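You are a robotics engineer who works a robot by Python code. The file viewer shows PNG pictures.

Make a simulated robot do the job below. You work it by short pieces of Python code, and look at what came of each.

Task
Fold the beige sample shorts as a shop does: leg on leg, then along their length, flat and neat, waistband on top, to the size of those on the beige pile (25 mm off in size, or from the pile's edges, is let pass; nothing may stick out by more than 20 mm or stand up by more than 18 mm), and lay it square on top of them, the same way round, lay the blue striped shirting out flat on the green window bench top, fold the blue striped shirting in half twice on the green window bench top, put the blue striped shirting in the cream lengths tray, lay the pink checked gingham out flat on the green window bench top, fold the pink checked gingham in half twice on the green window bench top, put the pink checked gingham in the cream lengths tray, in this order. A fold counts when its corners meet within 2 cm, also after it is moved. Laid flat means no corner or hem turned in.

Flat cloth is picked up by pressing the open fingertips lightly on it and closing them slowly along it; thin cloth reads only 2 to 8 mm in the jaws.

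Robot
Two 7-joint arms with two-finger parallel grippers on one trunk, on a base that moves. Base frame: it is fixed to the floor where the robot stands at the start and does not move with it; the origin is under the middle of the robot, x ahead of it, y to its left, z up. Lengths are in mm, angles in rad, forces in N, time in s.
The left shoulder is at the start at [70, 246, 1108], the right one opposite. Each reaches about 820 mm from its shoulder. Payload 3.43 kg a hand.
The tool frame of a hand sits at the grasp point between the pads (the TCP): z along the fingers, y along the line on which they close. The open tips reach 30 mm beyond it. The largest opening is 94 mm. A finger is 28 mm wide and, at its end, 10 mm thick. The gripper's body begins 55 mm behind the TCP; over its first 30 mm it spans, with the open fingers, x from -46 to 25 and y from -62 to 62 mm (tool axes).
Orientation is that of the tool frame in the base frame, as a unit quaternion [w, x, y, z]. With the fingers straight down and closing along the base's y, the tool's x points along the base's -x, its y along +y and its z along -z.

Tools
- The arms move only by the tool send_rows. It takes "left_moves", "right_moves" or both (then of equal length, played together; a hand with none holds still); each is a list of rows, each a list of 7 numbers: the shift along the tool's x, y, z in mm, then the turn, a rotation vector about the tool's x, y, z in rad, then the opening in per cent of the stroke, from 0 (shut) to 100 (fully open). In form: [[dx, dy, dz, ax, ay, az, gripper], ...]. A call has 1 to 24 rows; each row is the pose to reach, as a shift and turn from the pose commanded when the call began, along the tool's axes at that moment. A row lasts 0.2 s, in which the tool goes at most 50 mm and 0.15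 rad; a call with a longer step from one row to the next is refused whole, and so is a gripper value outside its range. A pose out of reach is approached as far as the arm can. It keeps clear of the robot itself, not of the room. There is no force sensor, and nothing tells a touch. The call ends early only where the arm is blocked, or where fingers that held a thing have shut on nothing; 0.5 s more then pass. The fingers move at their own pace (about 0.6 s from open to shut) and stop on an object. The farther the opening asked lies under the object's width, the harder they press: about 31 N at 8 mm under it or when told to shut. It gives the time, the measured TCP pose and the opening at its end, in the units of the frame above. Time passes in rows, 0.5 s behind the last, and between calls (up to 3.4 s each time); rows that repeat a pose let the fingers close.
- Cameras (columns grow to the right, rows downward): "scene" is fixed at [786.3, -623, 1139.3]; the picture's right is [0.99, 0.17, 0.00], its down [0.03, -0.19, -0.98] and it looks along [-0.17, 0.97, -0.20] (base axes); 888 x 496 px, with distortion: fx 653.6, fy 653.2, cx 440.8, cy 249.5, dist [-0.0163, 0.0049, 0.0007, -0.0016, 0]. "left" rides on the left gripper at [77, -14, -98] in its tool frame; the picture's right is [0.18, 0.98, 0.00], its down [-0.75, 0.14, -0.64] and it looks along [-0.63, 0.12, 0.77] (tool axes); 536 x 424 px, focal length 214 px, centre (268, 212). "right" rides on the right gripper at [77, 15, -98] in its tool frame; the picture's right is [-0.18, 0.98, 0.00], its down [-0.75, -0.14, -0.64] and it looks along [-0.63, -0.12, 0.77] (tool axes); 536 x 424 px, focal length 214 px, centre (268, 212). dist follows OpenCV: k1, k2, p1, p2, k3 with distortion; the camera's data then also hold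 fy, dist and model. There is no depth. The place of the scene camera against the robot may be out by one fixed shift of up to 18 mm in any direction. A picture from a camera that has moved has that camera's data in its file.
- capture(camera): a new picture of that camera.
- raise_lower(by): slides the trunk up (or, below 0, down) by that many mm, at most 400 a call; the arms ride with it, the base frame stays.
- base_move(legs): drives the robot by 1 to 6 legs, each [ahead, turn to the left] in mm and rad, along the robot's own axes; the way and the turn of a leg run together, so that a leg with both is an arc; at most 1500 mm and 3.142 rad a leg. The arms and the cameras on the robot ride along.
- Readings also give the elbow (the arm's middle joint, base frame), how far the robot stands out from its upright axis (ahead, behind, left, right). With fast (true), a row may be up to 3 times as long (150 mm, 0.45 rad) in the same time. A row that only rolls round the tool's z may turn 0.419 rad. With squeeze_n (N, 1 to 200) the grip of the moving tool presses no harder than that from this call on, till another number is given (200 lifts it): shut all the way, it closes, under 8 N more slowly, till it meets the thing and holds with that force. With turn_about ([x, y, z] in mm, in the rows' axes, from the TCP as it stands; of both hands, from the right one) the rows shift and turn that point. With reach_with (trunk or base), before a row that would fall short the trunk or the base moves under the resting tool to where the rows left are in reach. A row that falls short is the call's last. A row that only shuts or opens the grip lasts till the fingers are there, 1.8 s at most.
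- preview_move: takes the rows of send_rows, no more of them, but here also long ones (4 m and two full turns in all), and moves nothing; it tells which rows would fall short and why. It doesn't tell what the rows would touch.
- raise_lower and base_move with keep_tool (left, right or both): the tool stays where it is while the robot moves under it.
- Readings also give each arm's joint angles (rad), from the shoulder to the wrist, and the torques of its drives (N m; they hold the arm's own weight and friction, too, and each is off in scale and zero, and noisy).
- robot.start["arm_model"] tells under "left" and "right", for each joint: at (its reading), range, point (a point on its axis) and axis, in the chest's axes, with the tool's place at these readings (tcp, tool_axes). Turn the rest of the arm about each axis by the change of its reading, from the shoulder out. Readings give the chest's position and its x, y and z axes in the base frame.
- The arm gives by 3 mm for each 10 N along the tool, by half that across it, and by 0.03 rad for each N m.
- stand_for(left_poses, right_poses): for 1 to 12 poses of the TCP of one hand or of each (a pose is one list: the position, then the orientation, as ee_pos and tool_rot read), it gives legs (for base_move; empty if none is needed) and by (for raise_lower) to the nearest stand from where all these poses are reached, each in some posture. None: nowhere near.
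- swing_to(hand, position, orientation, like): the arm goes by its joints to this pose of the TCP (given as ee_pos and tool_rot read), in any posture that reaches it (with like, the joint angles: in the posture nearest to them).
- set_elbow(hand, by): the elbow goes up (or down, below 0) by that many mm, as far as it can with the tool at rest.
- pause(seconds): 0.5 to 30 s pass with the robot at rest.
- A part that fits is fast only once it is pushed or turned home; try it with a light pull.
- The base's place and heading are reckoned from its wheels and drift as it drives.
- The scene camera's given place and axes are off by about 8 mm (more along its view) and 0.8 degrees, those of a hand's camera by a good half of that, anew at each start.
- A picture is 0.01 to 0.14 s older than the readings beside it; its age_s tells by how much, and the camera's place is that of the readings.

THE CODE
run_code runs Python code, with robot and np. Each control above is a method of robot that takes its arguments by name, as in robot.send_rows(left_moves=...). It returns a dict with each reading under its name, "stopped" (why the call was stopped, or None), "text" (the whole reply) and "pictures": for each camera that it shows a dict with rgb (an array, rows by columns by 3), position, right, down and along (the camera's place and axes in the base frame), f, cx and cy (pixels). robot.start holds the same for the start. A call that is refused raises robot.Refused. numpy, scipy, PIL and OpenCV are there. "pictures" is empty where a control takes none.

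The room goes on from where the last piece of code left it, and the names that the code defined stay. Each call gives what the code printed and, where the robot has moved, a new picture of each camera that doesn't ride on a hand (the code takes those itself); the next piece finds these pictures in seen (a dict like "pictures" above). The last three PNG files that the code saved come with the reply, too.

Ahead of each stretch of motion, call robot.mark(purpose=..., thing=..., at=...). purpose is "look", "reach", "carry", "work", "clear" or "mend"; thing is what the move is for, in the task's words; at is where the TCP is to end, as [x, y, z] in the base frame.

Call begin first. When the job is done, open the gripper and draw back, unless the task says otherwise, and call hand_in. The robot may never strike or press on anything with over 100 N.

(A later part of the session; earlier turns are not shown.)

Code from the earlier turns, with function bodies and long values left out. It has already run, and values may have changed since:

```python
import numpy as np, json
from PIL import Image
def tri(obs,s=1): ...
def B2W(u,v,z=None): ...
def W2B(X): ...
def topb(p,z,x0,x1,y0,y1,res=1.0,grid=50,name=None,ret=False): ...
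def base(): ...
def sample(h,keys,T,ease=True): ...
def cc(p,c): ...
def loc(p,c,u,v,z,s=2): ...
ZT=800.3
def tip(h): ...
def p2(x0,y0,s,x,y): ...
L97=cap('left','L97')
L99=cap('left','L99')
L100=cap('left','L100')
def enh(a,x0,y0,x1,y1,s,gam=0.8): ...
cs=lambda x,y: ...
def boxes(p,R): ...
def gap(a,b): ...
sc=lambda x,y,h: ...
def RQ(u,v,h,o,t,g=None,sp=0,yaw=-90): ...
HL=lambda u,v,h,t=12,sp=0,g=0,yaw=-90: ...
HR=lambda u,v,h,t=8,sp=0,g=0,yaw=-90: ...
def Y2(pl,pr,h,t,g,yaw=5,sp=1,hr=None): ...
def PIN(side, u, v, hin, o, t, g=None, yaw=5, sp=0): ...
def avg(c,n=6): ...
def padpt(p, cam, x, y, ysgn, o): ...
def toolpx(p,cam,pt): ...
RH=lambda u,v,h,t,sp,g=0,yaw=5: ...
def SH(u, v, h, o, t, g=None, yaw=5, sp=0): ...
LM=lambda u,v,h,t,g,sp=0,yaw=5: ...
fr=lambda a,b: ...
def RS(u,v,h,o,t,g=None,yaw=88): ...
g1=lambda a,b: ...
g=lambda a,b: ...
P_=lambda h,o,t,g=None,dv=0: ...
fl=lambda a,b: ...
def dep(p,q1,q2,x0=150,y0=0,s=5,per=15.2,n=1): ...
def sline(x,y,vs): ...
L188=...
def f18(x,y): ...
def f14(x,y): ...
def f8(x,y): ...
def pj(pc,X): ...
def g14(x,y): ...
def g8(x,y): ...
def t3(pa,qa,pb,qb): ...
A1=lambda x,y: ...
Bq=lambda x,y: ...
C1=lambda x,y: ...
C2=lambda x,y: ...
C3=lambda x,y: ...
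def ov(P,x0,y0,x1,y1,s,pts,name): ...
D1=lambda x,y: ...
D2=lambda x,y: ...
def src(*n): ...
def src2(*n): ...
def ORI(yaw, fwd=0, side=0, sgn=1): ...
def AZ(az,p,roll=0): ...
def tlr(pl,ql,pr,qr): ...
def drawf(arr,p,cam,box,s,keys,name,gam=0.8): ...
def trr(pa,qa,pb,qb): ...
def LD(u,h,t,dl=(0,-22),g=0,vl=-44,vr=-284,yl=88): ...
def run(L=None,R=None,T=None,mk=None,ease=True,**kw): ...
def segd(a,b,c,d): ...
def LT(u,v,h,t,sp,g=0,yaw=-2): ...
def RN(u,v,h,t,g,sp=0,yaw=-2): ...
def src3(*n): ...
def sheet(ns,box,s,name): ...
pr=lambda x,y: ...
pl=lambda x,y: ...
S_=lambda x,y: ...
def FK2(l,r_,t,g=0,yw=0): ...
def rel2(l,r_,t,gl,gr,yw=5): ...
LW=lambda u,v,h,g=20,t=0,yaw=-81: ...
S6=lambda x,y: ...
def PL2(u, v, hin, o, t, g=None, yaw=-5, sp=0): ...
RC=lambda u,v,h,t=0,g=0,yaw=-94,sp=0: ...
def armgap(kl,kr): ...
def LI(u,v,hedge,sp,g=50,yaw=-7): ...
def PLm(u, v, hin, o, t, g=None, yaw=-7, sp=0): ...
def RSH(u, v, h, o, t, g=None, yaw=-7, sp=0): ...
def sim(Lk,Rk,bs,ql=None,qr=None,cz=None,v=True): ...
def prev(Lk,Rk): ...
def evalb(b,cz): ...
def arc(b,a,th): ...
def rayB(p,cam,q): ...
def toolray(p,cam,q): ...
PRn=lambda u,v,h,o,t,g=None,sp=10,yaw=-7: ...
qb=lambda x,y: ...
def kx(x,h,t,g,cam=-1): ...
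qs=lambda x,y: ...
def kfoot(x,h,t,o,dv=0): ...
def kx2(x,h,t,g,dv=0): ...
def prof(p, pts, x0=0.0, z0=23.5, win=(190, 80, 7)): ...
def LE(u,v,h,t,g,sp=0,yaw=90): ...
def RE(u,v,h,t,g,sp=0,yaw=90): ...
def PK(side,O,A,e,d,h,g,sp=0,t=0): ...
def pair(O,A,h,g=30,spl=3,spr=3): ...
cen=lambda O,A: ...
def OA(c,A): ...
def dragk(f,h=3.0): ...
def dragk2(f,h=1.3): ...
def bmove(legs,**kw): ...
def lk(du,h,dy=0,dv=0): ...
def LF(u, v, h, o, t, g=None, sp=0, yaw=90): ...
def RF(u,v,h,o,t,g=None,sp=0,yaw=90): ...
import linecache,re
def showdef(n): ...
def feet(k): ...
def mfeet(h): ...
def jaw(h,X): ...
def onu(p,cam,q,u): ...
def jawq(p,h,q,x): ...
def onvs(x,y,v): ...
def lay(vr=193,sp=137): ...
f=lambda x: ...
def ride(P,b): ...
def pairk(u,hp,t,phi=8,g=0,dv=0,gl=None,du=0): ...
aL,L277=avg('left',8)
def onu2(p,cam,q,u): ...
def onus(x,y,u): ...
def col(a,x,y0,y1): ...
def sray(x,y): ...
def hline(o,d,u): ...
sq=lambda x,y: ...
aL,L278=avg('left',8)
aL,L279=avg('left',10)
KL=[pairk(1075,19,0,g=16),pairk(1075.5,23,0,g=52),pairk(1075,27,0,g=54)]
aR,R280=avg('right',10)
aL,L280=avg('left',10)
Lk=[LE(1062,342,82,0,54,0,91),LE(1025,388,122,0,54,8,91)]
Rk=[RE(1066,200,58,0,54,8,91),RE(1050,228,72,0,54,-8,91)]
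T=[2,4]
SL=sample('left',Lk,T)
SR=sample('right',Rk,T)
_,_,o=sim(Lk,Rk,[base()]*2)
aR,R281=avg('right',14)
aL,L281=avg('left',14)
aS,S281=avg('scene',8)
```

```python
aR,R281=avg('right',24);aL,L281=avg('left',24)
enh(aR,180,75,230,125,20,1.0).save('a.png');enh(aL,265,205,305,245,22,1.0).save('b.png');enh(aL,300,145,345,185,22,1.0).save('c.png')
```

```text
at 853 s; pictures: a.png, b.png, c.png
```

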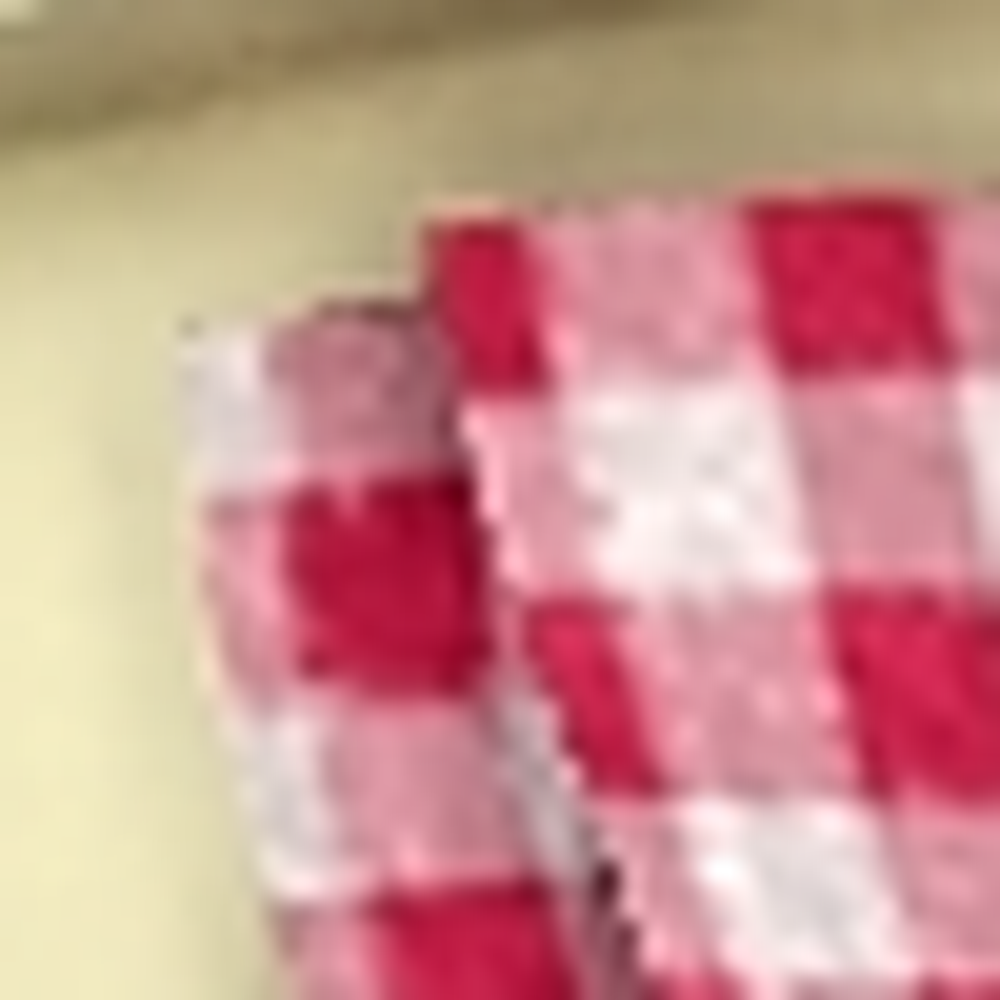

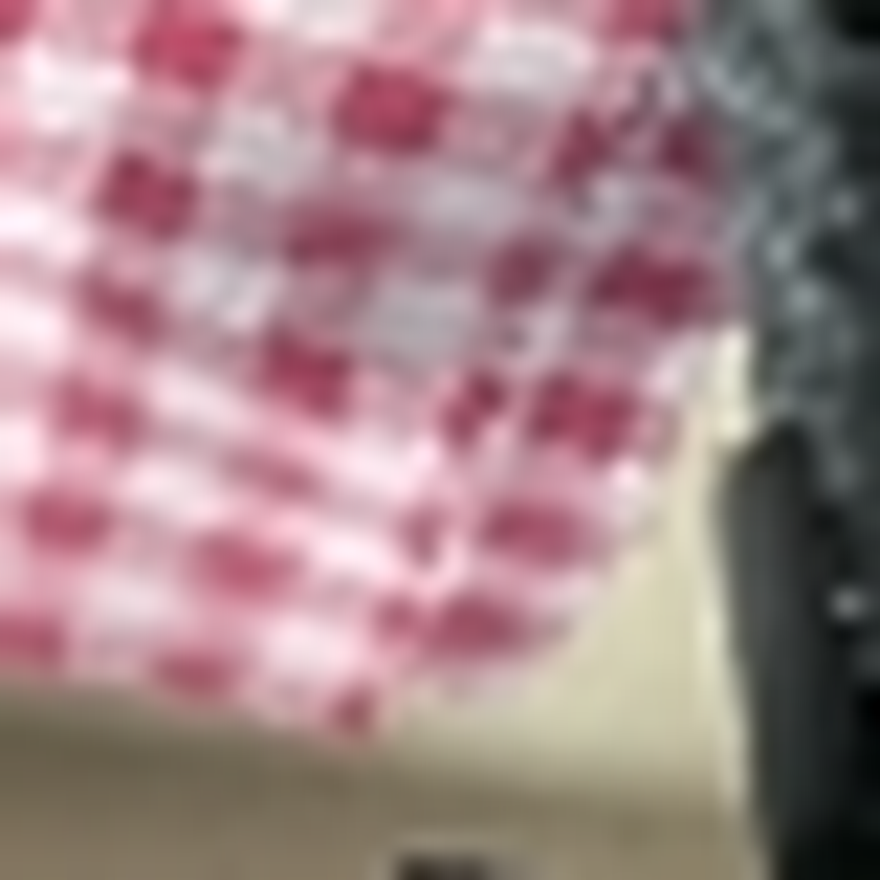

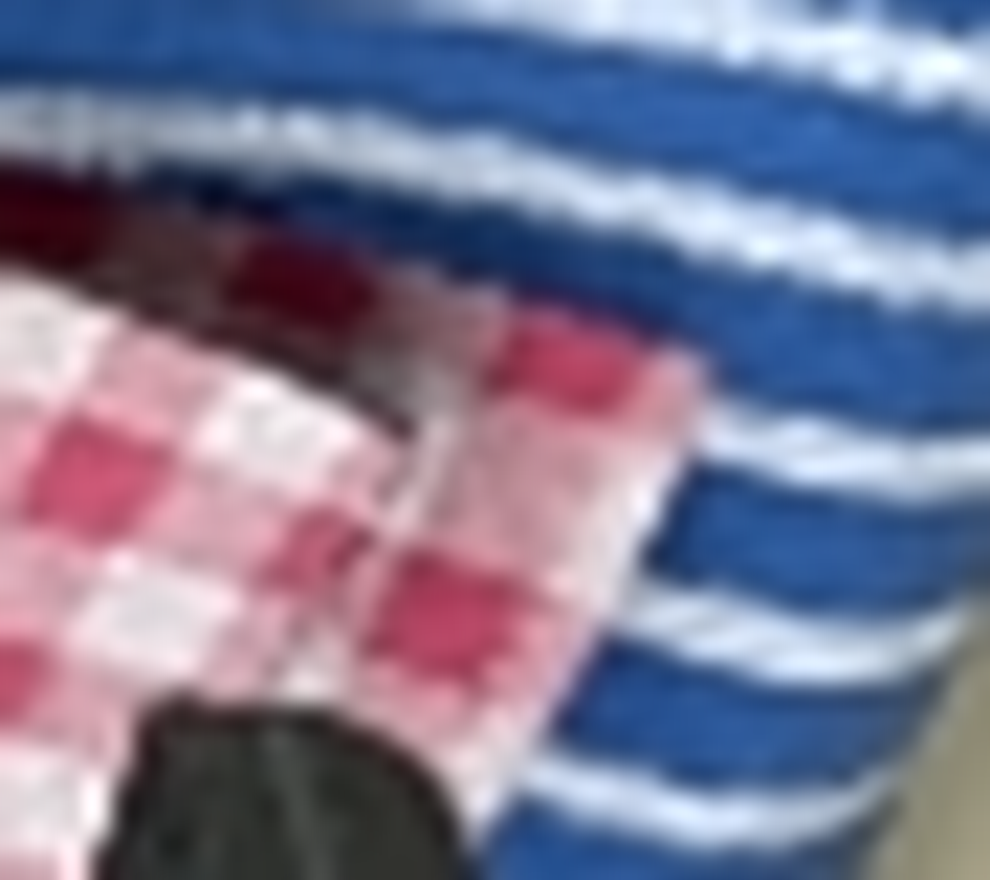

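```python
qr=lambda x,y:p2(180,75,20,x,y);ql=lambda x,y:p2(265,205,22,x,y)
A,ra=tlr(L281,ql(362,745),R281,qr(422,222));B,rb=tlr(L281,ql(505,690),R281,qr(183,335))
print('top',A,ra,'lower',B,rb,'dist',np.linalg.norm(A-B).round(1))
def tll(pa,qa,pb,qb):
    X,res=tri([(cc(pa,'left'),*qa),(cc(pb,'left'),*qb)],2);X=W2B(X);X[2]-=ZT;return X.round(1),res
qt=lambda x,y:p2(300,145,22,x,y)
C,rc=tll(L281,qt(415,440),L280,p2(60,0,3,712,463));D,rd=tll(L281,qt(712,358),L280,p2(60,0,3,771,450))
print('tube top',C,rc,'tube bottom',D,rd,np.linalg.norm(C-D).round(1))
C2=tlr(L281,qt(415,440),R281,p2(100,0,3,441,806));D2=tlr(L281,qt(712,358),R281,p2(100,0,3,404,796));print(C2,D2,np.linalg.norm(C2[0]-D2[0]).round(1))
qa=dict(R281);qa['rgb']=aR.astype(np.uint8);topb(cc(qa,'right'),ZT+10,940,1160,150,380,0.22,10,'a')
qa=dict(L281);qa['rgb']=np.clip(aL*1.2,0,255).astype(np.uint8);topb(cc(qa,'left'),ZT+22,930,1170,150,440,0.28,20,'b')
Image.fromarray(L280['rgb']).resize((1072,848),Image.LANCZOS).save('c.png')
```

```text
top [1093.3  172.3   11.8] [0.1, 0.1] lower [1105.5  174.4    5.7] [0.2, 0.2] dist 13.8
tube top [1095.4  348.7   23.4] [0.1, 0.1] tube bottom [1111.8  353.1   16.8] [0.0, 0.0] 18.2
(array([1094.6,  351. ,   27.3]), [0.8, 0.8]) (array([1111.6,  353.6,   17.8]), [0.2, 0.2]) 19.6
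at 853 s; pictures: a.png, b.png, c.png
```

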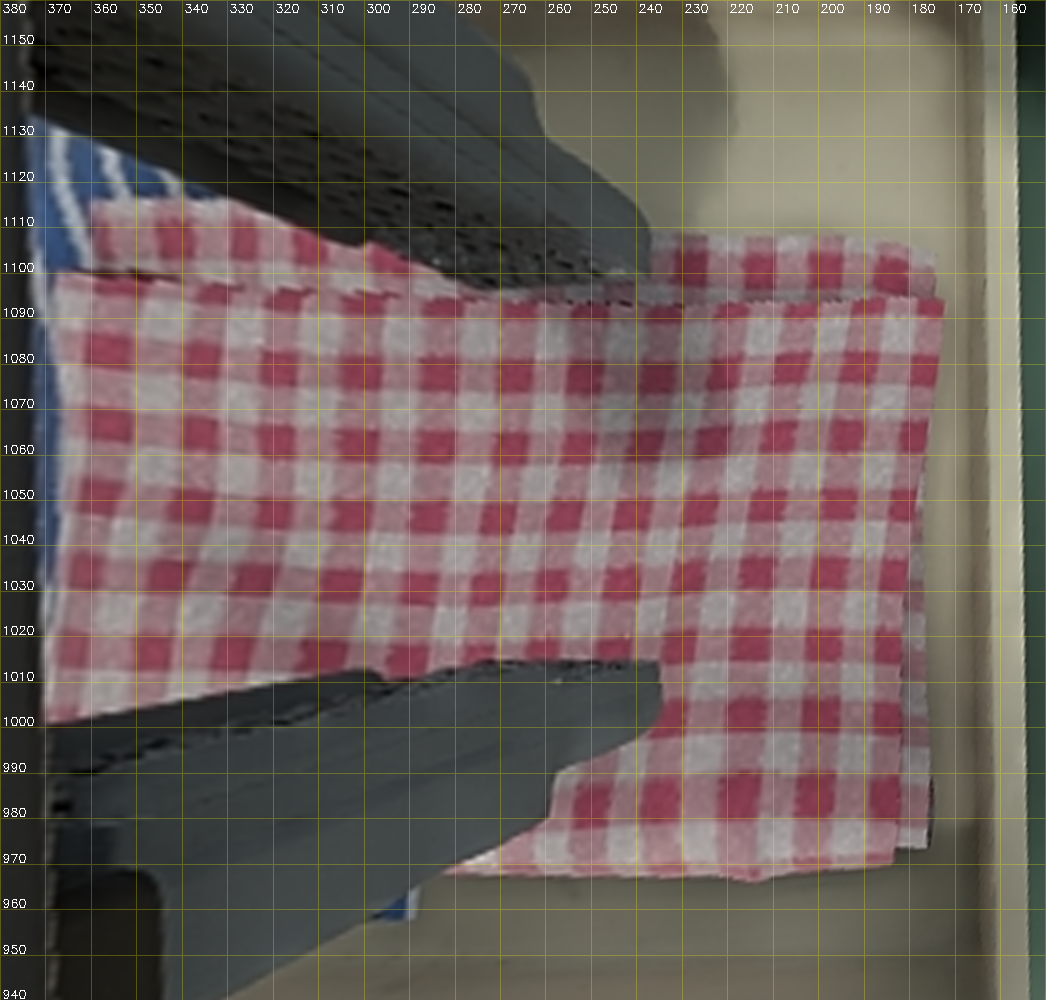

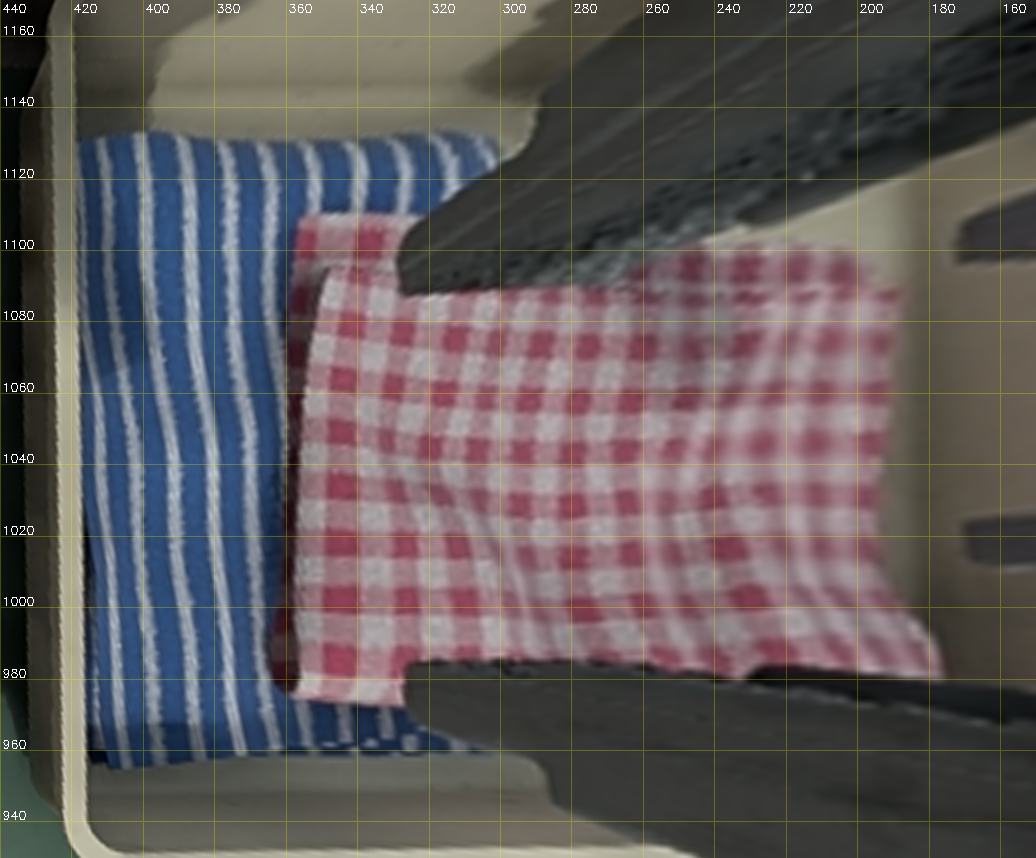

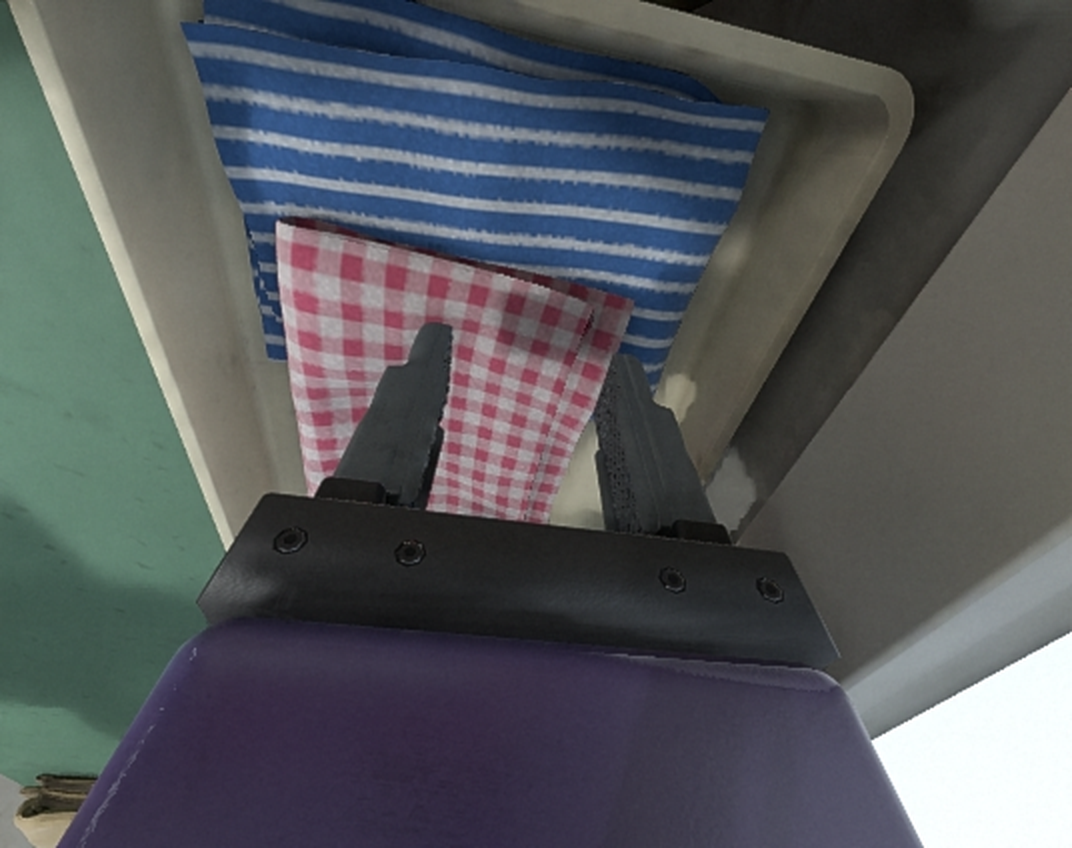

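```python
def crop2(p,x0,y0,x1,y1,s,gam=0.7): return enh(p['rgb'].astype(float),x0,y0,x1,y1,s,gam)
ims=[crop2(L277,265,12,305,52,12),crop2(L278,218,4,258,44,12),crop2(L281,190,65,230,105,12)]
W=Image.new('RGB',(1440,480));[W.paste(im,(480*i,0)) for i,im in enumerate(ims)];W.save('a.png')
ims=[crop2(L277,420,45,465,80,10),crop2(L278,405,45,450,80,10),crop2(L280,345,30,390,65,10)]
W=Image.new('RGB',(1350,350));[W.paste(im,(450*i,0)) for i,im in enumerate(ims)];W.save('b.png')
for p in(L277,L278,L279,L280,L281): print(rayB(p,'left',(500,400))[0].round())
ims=[crop2(L279,80,0,120,30,16),crop2(L280,80,0,120,30,16)]
W=Image.new('RGB',(1280,480));[W.paste(im,(640*i,0)) for i,im in enumerate(ims)];W.save('c.png')
```

```text
[966. 395. 290.]
[1017.  402.  241.]
[1054.  411.  179.]
[1058.  409.  188.]
[1010.  489.  240.]
at 853 s; pictures: a.png, b.png, c.png
```

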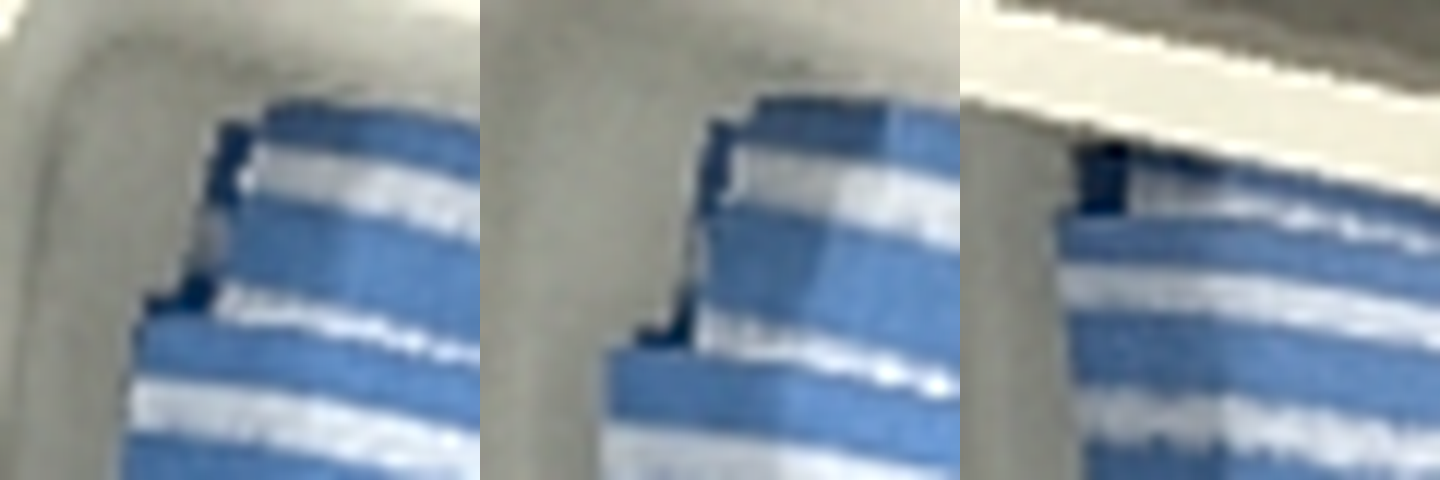

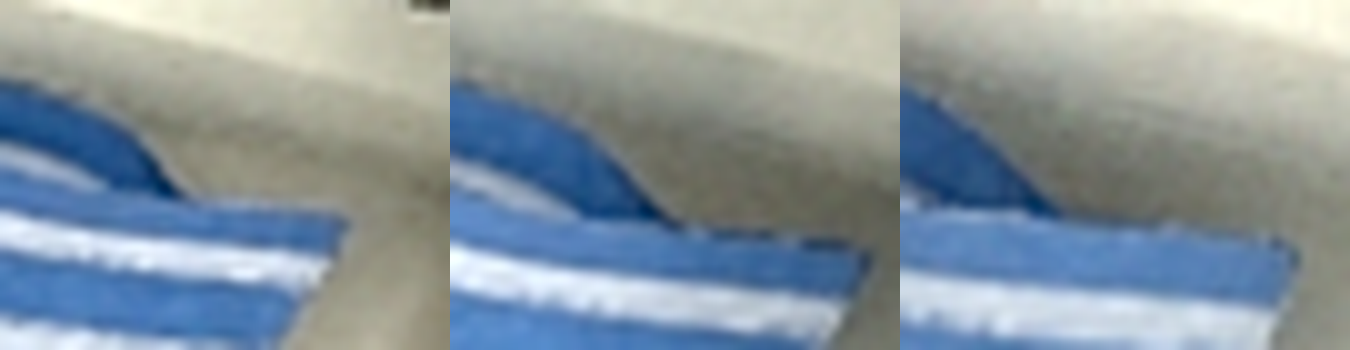

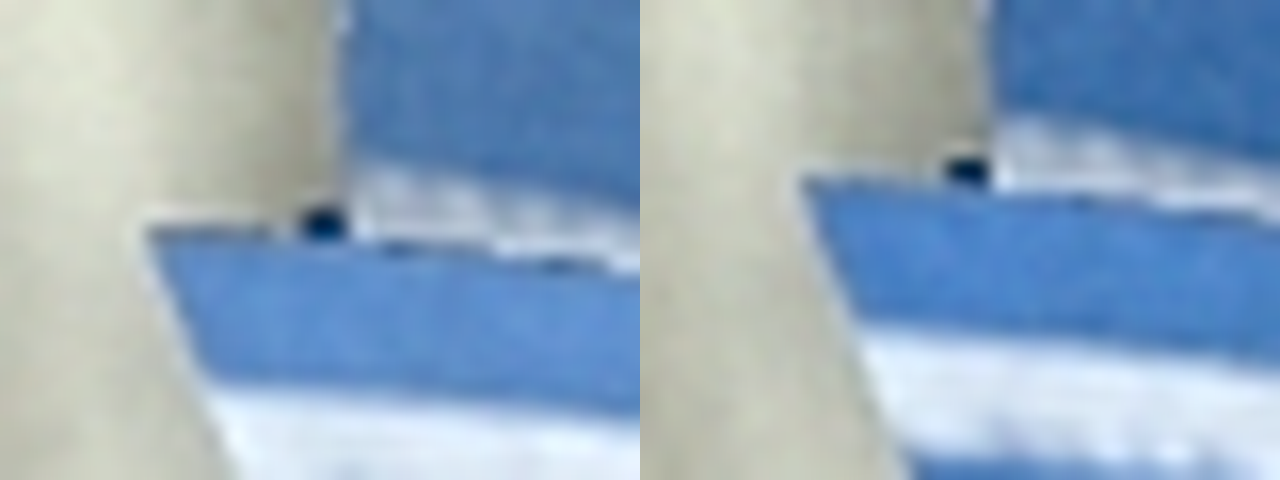

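```python
def tm(*pairs):
    X,res=tri([(cc(p,'left'),*q) for p,q in pairs],2);X=W2B(X);X[2]-=ZT;return X.round(1),res
a=lambda x,y:p2(265,12,12,x,y);b=lambda x,y:p2(218,4,12,x-480,y);c=lambda x,y:p2(190,65,12,x-960,y)
d=lambda x,y:p2(80,0,16,x,y);e=lambda x,y:p2(80,0,16,x-640,y)
B1=tm((L277,a(222,122)),(L278,b(710,120)));B2=tm((L277,a(270,102)),(L278,b(760,97)))
B3=tm((L277,a(146,298)),(L278,b(637,332)),(L279,d(300,208)),(L280,e(945,158)))
B4=tm((L277,a(140,320)),(L278,b(604,350)),(L279,d(140,228)),(L280,e(798,174)),(L281,c(1055,217)))
Bs=[B1,B2,B3,B4]
for x in Bs: print(x)
print([[round(float(np.linalg.norm(x[0]-y[0])),1) for y in Bs] for x in Bs])
print('blue tube top',tm((L277,p2(420,45,10,350,215)),(L278,p2(405,45,10,872-450,250)),(L280,p2(345,30,10,1300-900,247))))
for q in[(100,100),(150,165),(185,200)]: print([loc(L277,'left',*p2(420,45,10,*q),ZT+z)[:2].tolist() for z in(5,12,20)])
```

```text
(array([955.2, 419.7,   3. ]), [0.0, 0.0])
(array([958.9, 421.5,   4.3]), [0.1, 0.1])
(array([951.4, 407.6,   2. ]), [0.4, 0.4, 0.3, 0.5])
(array([952.2, 405.9,  12.9]), [0.6, 0.4, 0.4, 0.7, 0.5])
[[0.0, 4.3, 12.7, 17.2], [4.3, 0.0, 16.0, 19.0], [12.7, 16.0, 0.0, 11.1], [17.2, 19.0, 11.1, 0.0]]
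blue tube top (array([1137. ,  422.2,    9.4]), [0.1, 0.4, 0.3])
[[1109.1, 425.9], [1105.6, 425.1], [1101.6, 424.3]]
[[1117.5, 422.1], [1113.7, 421.4], [1109.5, 420.7]]
[[1122.8, 420.2], [1119.0, 419.6], [1114.6, 418.9]]
at 853 s; pictures: none, as the robot has not moved
```

```python
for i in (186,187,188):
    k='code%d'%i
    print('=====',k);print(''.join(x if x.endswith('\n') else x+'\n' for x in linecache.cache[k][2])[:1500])
for n in('L99','L100'):
    p=globals()[n];print(n,rayB(p,'left',(500,400))[0].round())
topb(cc(L99,'left'),ZT+8,940,1180,250,450,0.25,20,'a');topb(cc(L100,'left'),ZT+8,940,1180,250,450,0.25,20,'b')
qa=dict(L278);topb(cc(qa,'left'),ZT+8,935,1175,255,455,0.25,20,'c')
```

```text
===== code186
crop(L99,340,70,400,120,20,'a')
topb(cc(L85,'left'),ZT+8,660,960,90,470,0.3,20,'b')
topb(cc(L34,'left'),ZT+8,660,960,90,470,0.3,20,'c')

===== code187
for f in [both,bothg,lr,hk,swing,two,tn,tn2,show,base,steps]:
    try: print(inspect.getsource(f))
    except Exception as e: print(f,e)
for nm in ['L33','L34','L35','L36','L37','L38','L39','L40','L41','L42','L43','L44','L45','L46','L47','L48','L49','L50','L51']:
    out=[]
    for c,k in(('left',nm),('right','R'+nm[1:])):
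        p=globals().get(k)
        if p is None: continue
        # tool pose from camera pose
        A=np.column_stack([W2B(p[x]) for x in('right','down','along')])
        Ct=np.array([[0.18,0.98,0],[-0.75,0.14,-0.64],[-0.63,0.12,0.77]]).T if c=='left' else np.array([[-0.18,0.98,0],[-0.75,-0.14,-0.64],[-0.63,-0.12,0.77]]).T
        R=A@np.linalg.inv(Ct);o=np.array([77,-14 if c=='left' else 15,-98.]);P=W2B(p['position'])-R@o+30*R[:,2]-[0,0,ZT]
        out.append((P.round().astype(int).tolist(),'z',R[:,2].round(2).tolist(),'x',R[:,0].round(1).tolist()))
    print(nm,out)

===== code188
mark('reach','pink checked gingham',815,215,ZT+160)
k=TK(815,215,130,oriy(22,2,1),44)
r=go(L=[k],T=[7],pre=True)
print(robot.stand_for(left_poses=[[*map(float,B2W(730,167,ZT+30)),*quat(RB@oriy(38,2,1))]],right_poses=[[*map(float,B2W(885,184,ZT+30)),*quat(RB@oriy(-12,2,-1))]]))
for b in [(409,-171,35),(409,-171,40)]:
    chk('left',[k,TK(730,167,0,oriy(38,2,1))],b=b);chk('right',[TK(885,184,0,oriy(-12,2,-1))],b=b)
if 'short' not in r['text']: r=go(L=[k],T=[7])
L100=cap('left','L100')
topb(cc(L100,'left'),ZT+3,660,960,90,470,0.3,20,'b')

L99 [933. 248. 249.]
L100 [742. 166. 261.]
at 853 s; pictures: a.png, b.png, c.png
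```

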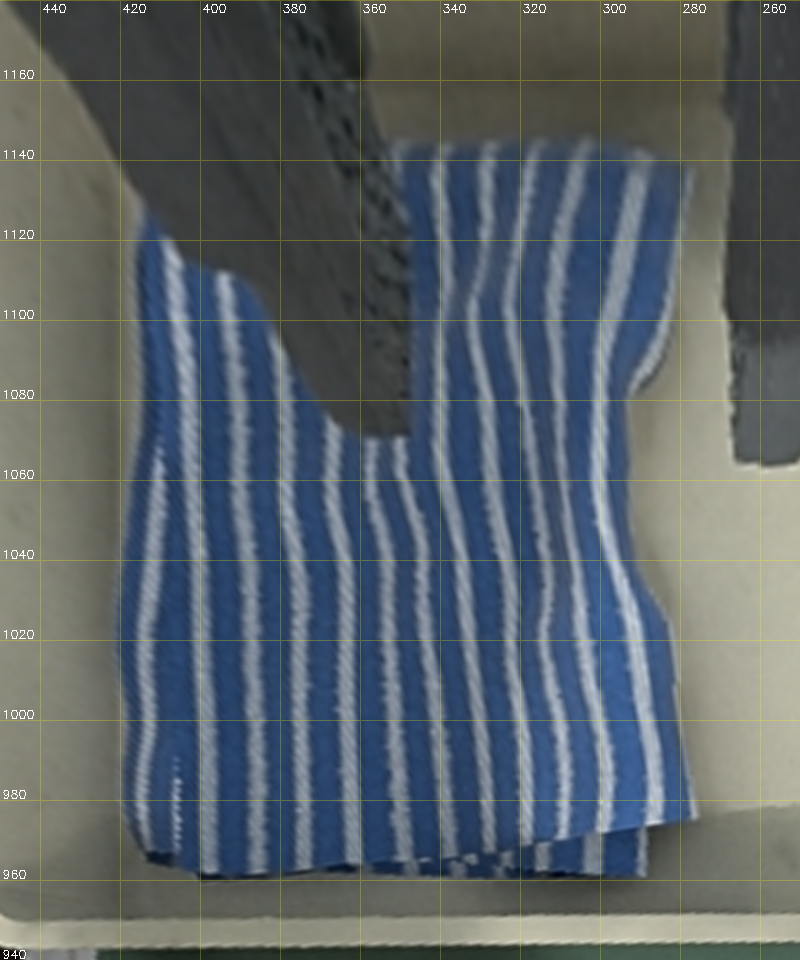

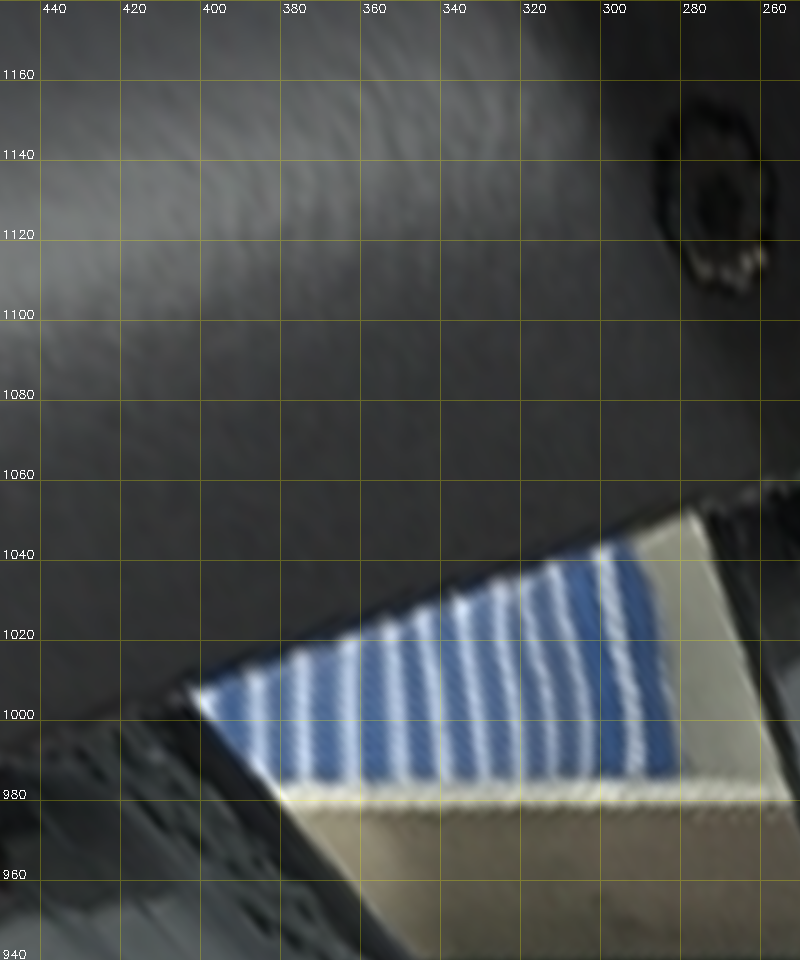

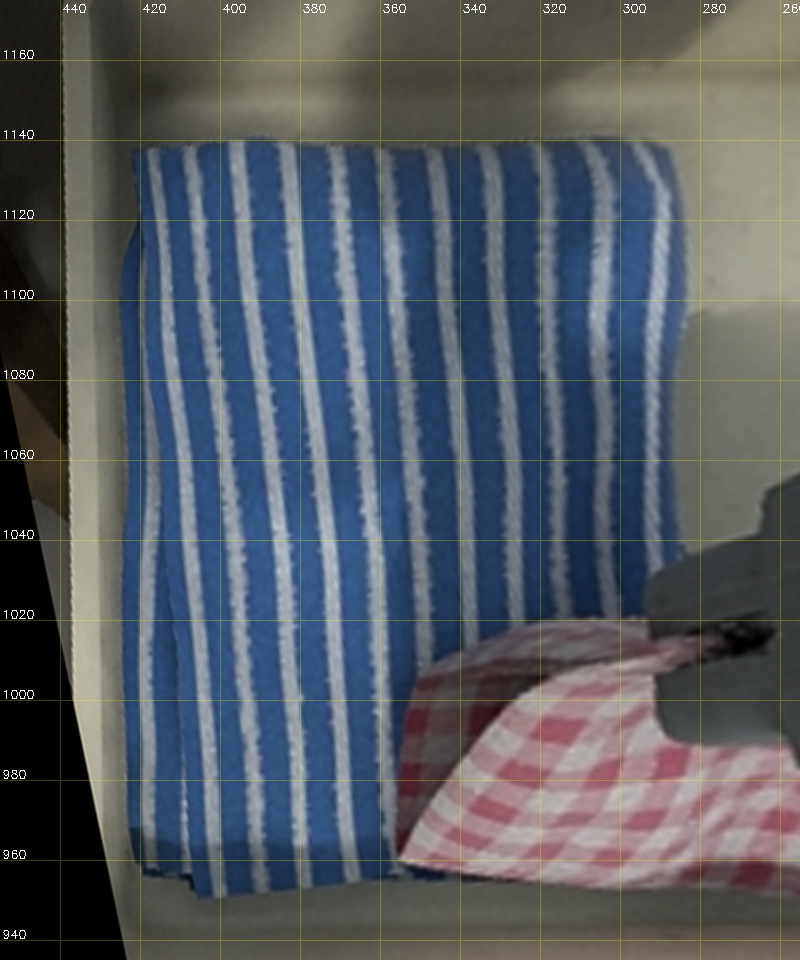

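```python
def pj(p,cam,X):
    q=cc(p,cam);d=np.array(B2W(*X))-np.array(q['position']);z=d@np.array(q['along'])
    return np.array([q['cx']+q['f']*(d@np.array(q['right']))/z,q['cy']+q['f']*(d@np.array(q['down']))/z]),z,np.linalg.norm(d)
cand=[]
for n in list(globals()):
    m=re.fullmatch(r'([LR])(\d+)',n)
    if not m or int(m[2])<96: continue
    p=globals()[n]
    if not isinstance(p,dict) or 'rgb' not in p: continue
    cam='left' if m[1]=='L' else 'right';q,z,dd=pj(p,cam,(958,412,ZT+8));C=W2B(p['position'])
    if z>0 and 12<q[0]<524 and 8<q[1]<262 and dd<420 and C[0]>905: cand.append((int(m[2]),n,cam,q,dd,C))
cand.sort(key=lambda x:x[0]);print(len(cand))
from PIL import ImageDraw
W=Image.new('RGB',(1500,300*((len(cand)+4)//5)))
for i,(k,n,cam,q,dd,C) in enumerate(cand):
    x0=int(q[0])-25;y0=max(int(q[1])-25,0);x0=max(x0,0)
    im=enh(globals()[n]['rgb'].astype(float),x0,y0,x0+50,y0+50,6,0.8);ImageDraw.Draw(im).text((3,3),'%s %d,%d'%(n,x0,y0),fill=(255,0,0));W.paste(im,(300*(i%5),300*(i//5)))
    print(n,(C-[0,0,ZT]).round(),round(dd))
W.save('a.png')
```

```text
16
L96 [978. 330. 189.] 201
L97 [978. 238. 118.] 208
L98 [978. 236. 128.] 216
L99 [941. 247. 246.] 292
L182 [977. 198. 350.] 405
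L183 [986. 228. 249.] 306
L186 [986. 232. 203.] 268
L188 [977. 323. 174.] 190
L190 [977. 225. 218.] 282
L191 [969. 264. 194.] 238
L193 [988. 290. 240.] 265
R277 [970.  81. 246.] 394
L277 [964. 387. 287.] 283
R278 [1020.   88.  196.] 367
L278 [1015.  394.  238.] 240
L281 [1009.  481.  238.] 250
at 853 s; pictures: a.png
```

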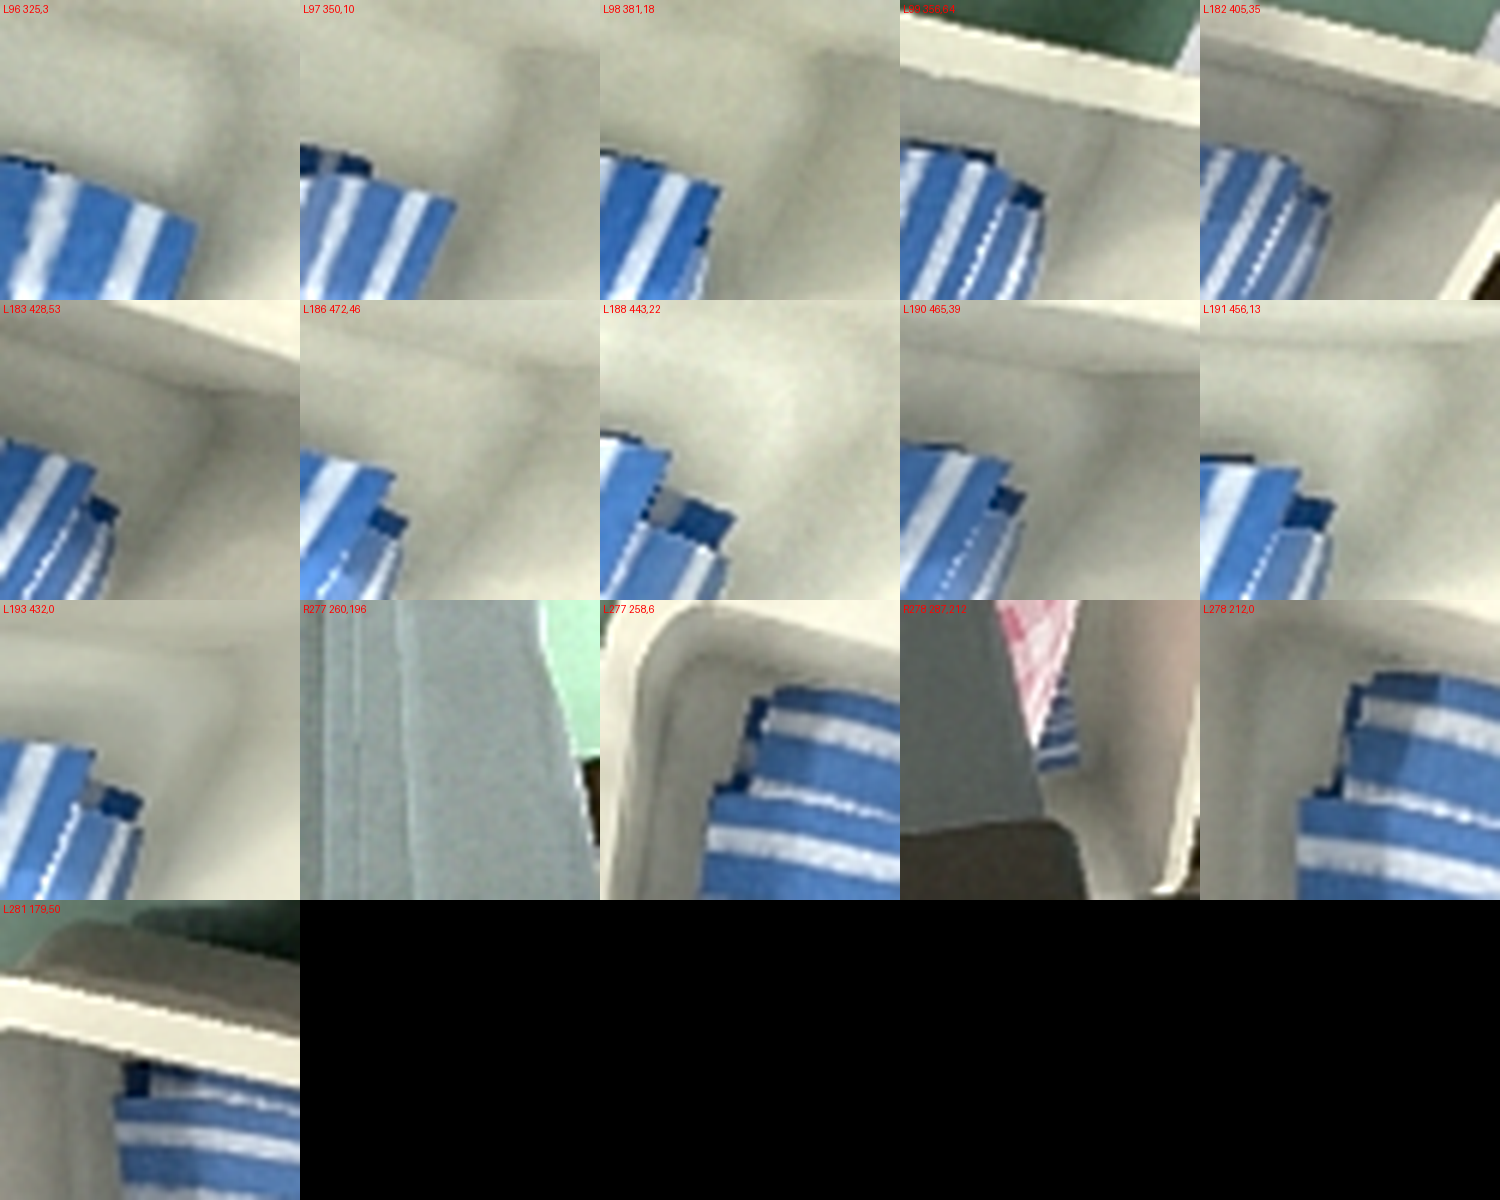

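```python
sel=[('L186',478,66),('L188',448,42),('L191',463,34),('L193',438,19),('L277',268,16),('L278',218,8)]
W=Image.new('RGB',(1560,1040))
for i,(n,x0,y0) in enumerate(sel):
    im=enh(globals()[n]['rgb'].astype(float),x0,y0,x0+26,y0+29,18,0.8);W.paste(im,(520*(i%3),520*(i//3)))
W.save('a.png')
```

```text
at 853 s; pictures: a.png
```

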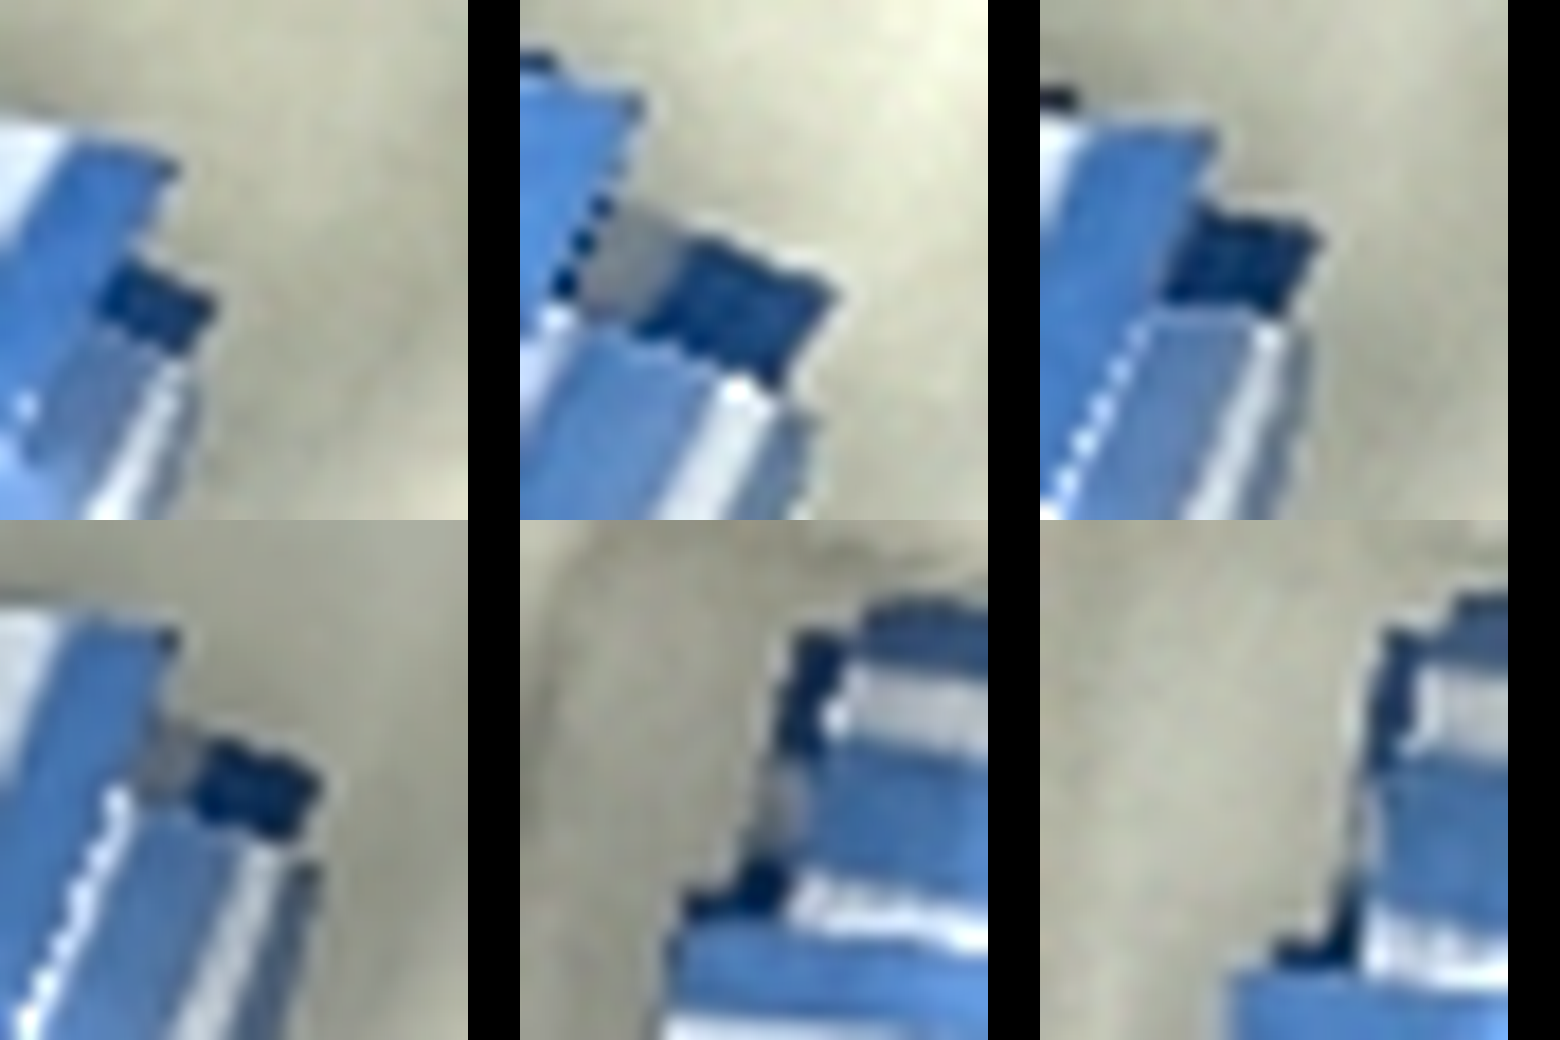

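```python
picks={'L186':dict(B4=(186,162),B1=(223,300),B2=(207,385)),'L188':dict(B4=(648,97),B1=(843,288),B2=(817,418)),'L191':dict(B4=(1224,132),B1=(1329,232),B2=(1314,335)),
'L193':dict(B4=(186,630),B1=(328,780),B2=(323,865)),'L277':dict(B4=(672,927),B1=(795,630),B2=(866,602)),'L278':dict(B4=(1228,977),B1=(1385,626),B2=(1458,597))}
def relfit(obs,z0):
    A_=[];b_=[]
    for p,cam,qa,qb in obs:
        o,d=rayB(p,cam,qa);X=o+d*(z0-o[2])/d[2];o2,d2=rayB(p,cam,qb);d2=d2/np.linalg.norm(d2);M=np.eye(3)-np.outer(d2,d2)
        A_.append(M);b_.append(M@(o2-X))
    A_=np.vstack(A_);b_=np.hstack(b_);x=np.linalg.lstsq(A_,b_,rcond=None)[0];res=A_@x-b_
    s=np.sqrt((res**2).sum()/(2*len(obs)-3));C=s**2*np.linalg.inv(A_.T@A_);n=x/np.linalg.norm(x)
    return x.round(1),round(float(np.linalg.norm(x)),1),'+-',round(float(np.sqrt(n@C@n)),2)
for tgt in('B1','B2'):
    obs=[]
    for i,(n,x0,y0) in enumerate(sel):
        f=lambda q:p2(x0,y0,18,q[0]-520*(i%3),q[1]-520*(i//3))
        obs.append((globals()[n],'left',f(picks[n]['B4']),f(picks[n][tgt])))
    print(tgt,relfit(obs,13))
sel2=[('L280',285,140,40),('L281',310,150,30),('R281',222,250,34),('R280',248,210,34)]
W=Image.new('RGB',(1200,1200))
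for i,(n,x0,y0,s) in enumerate(sel2):
    if n=='R280': y0=250
    im=enh(globals()[n]['rgb'].astype(float),x0,y0,x0+40,y0+30,15,0.9);W.paste(im,(600*(i%2),450*(i//2)))
W.crop((0,0,1200,900)).save('a.png')
```

```text
B1 (array([  3. ,  14.3, -10.4]), 17.9, '+-', 0.41)
B2 (array([  6.2,  16.1, -10.4]), 20.1, '+-', 0.49)
at 853 s; pictures: a.png
```

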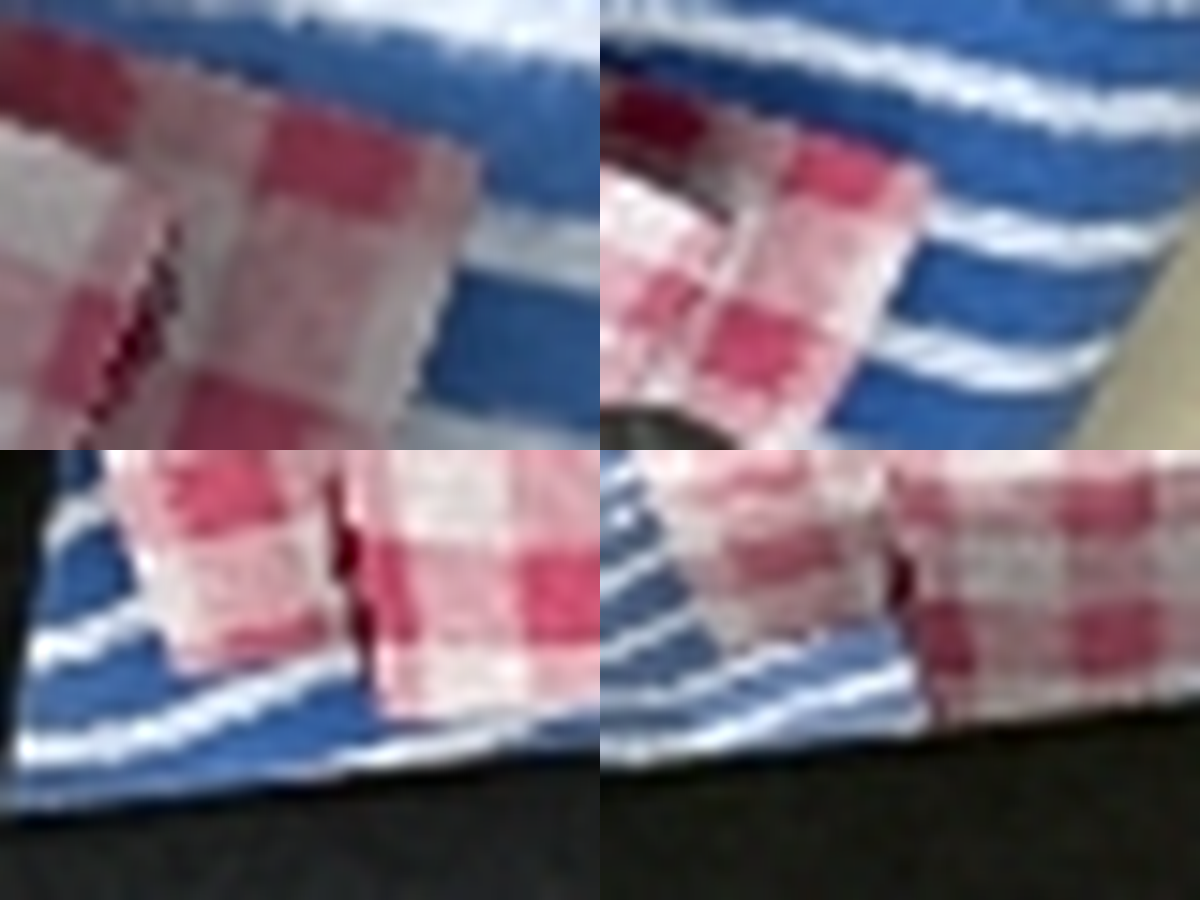

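```python
obs=[(L280,'left',p2(285,140,15,182,205),p2(285,140,15,485,155)),(L281,'left',p2(310,150,15,133,222),p2(310,150,15,335,172)),
(R281,'right',p2(222,250,15,385,272),p2(222,250,15,178,228)),(R280,'right',p2(248,250,15,335,282),p2(248,250,15,122,202))]
print(relfit(obs,24),relfit(obs[:2],24))
# shape of the blue top layer along its near side edge and hem: stripe ends seen from two places
W=Image.new('RGB',(1500,1000))
for i,(p,x0,y0) in enumerate(((L280,85,0),(L281,180,65),(L278,205,0))):
    W.paste(enh(p['rgb'].astype(float),x0,y0,x0+80,y0+165,6,0.8),(500*i,0))
W.save('a.png')
W=Image.new('RGB',(1400,900))
W.paste(enh(L188['rgb'].astype(float),360,0,500,180,5,0.8),(0,0));W.paste(enh(L97['rgb'].astype(float),280,0,420,180,5,0.8),(700,0));W.save('b.png')
```

```text
(array([18.2,  2.3, -9.8]), 20.8, '+-', 0.24) (array([17.3,  3.1, -7.9]), 19.3, '+-', 0.29)
at 853 s; pictures: a.png, b.png
```

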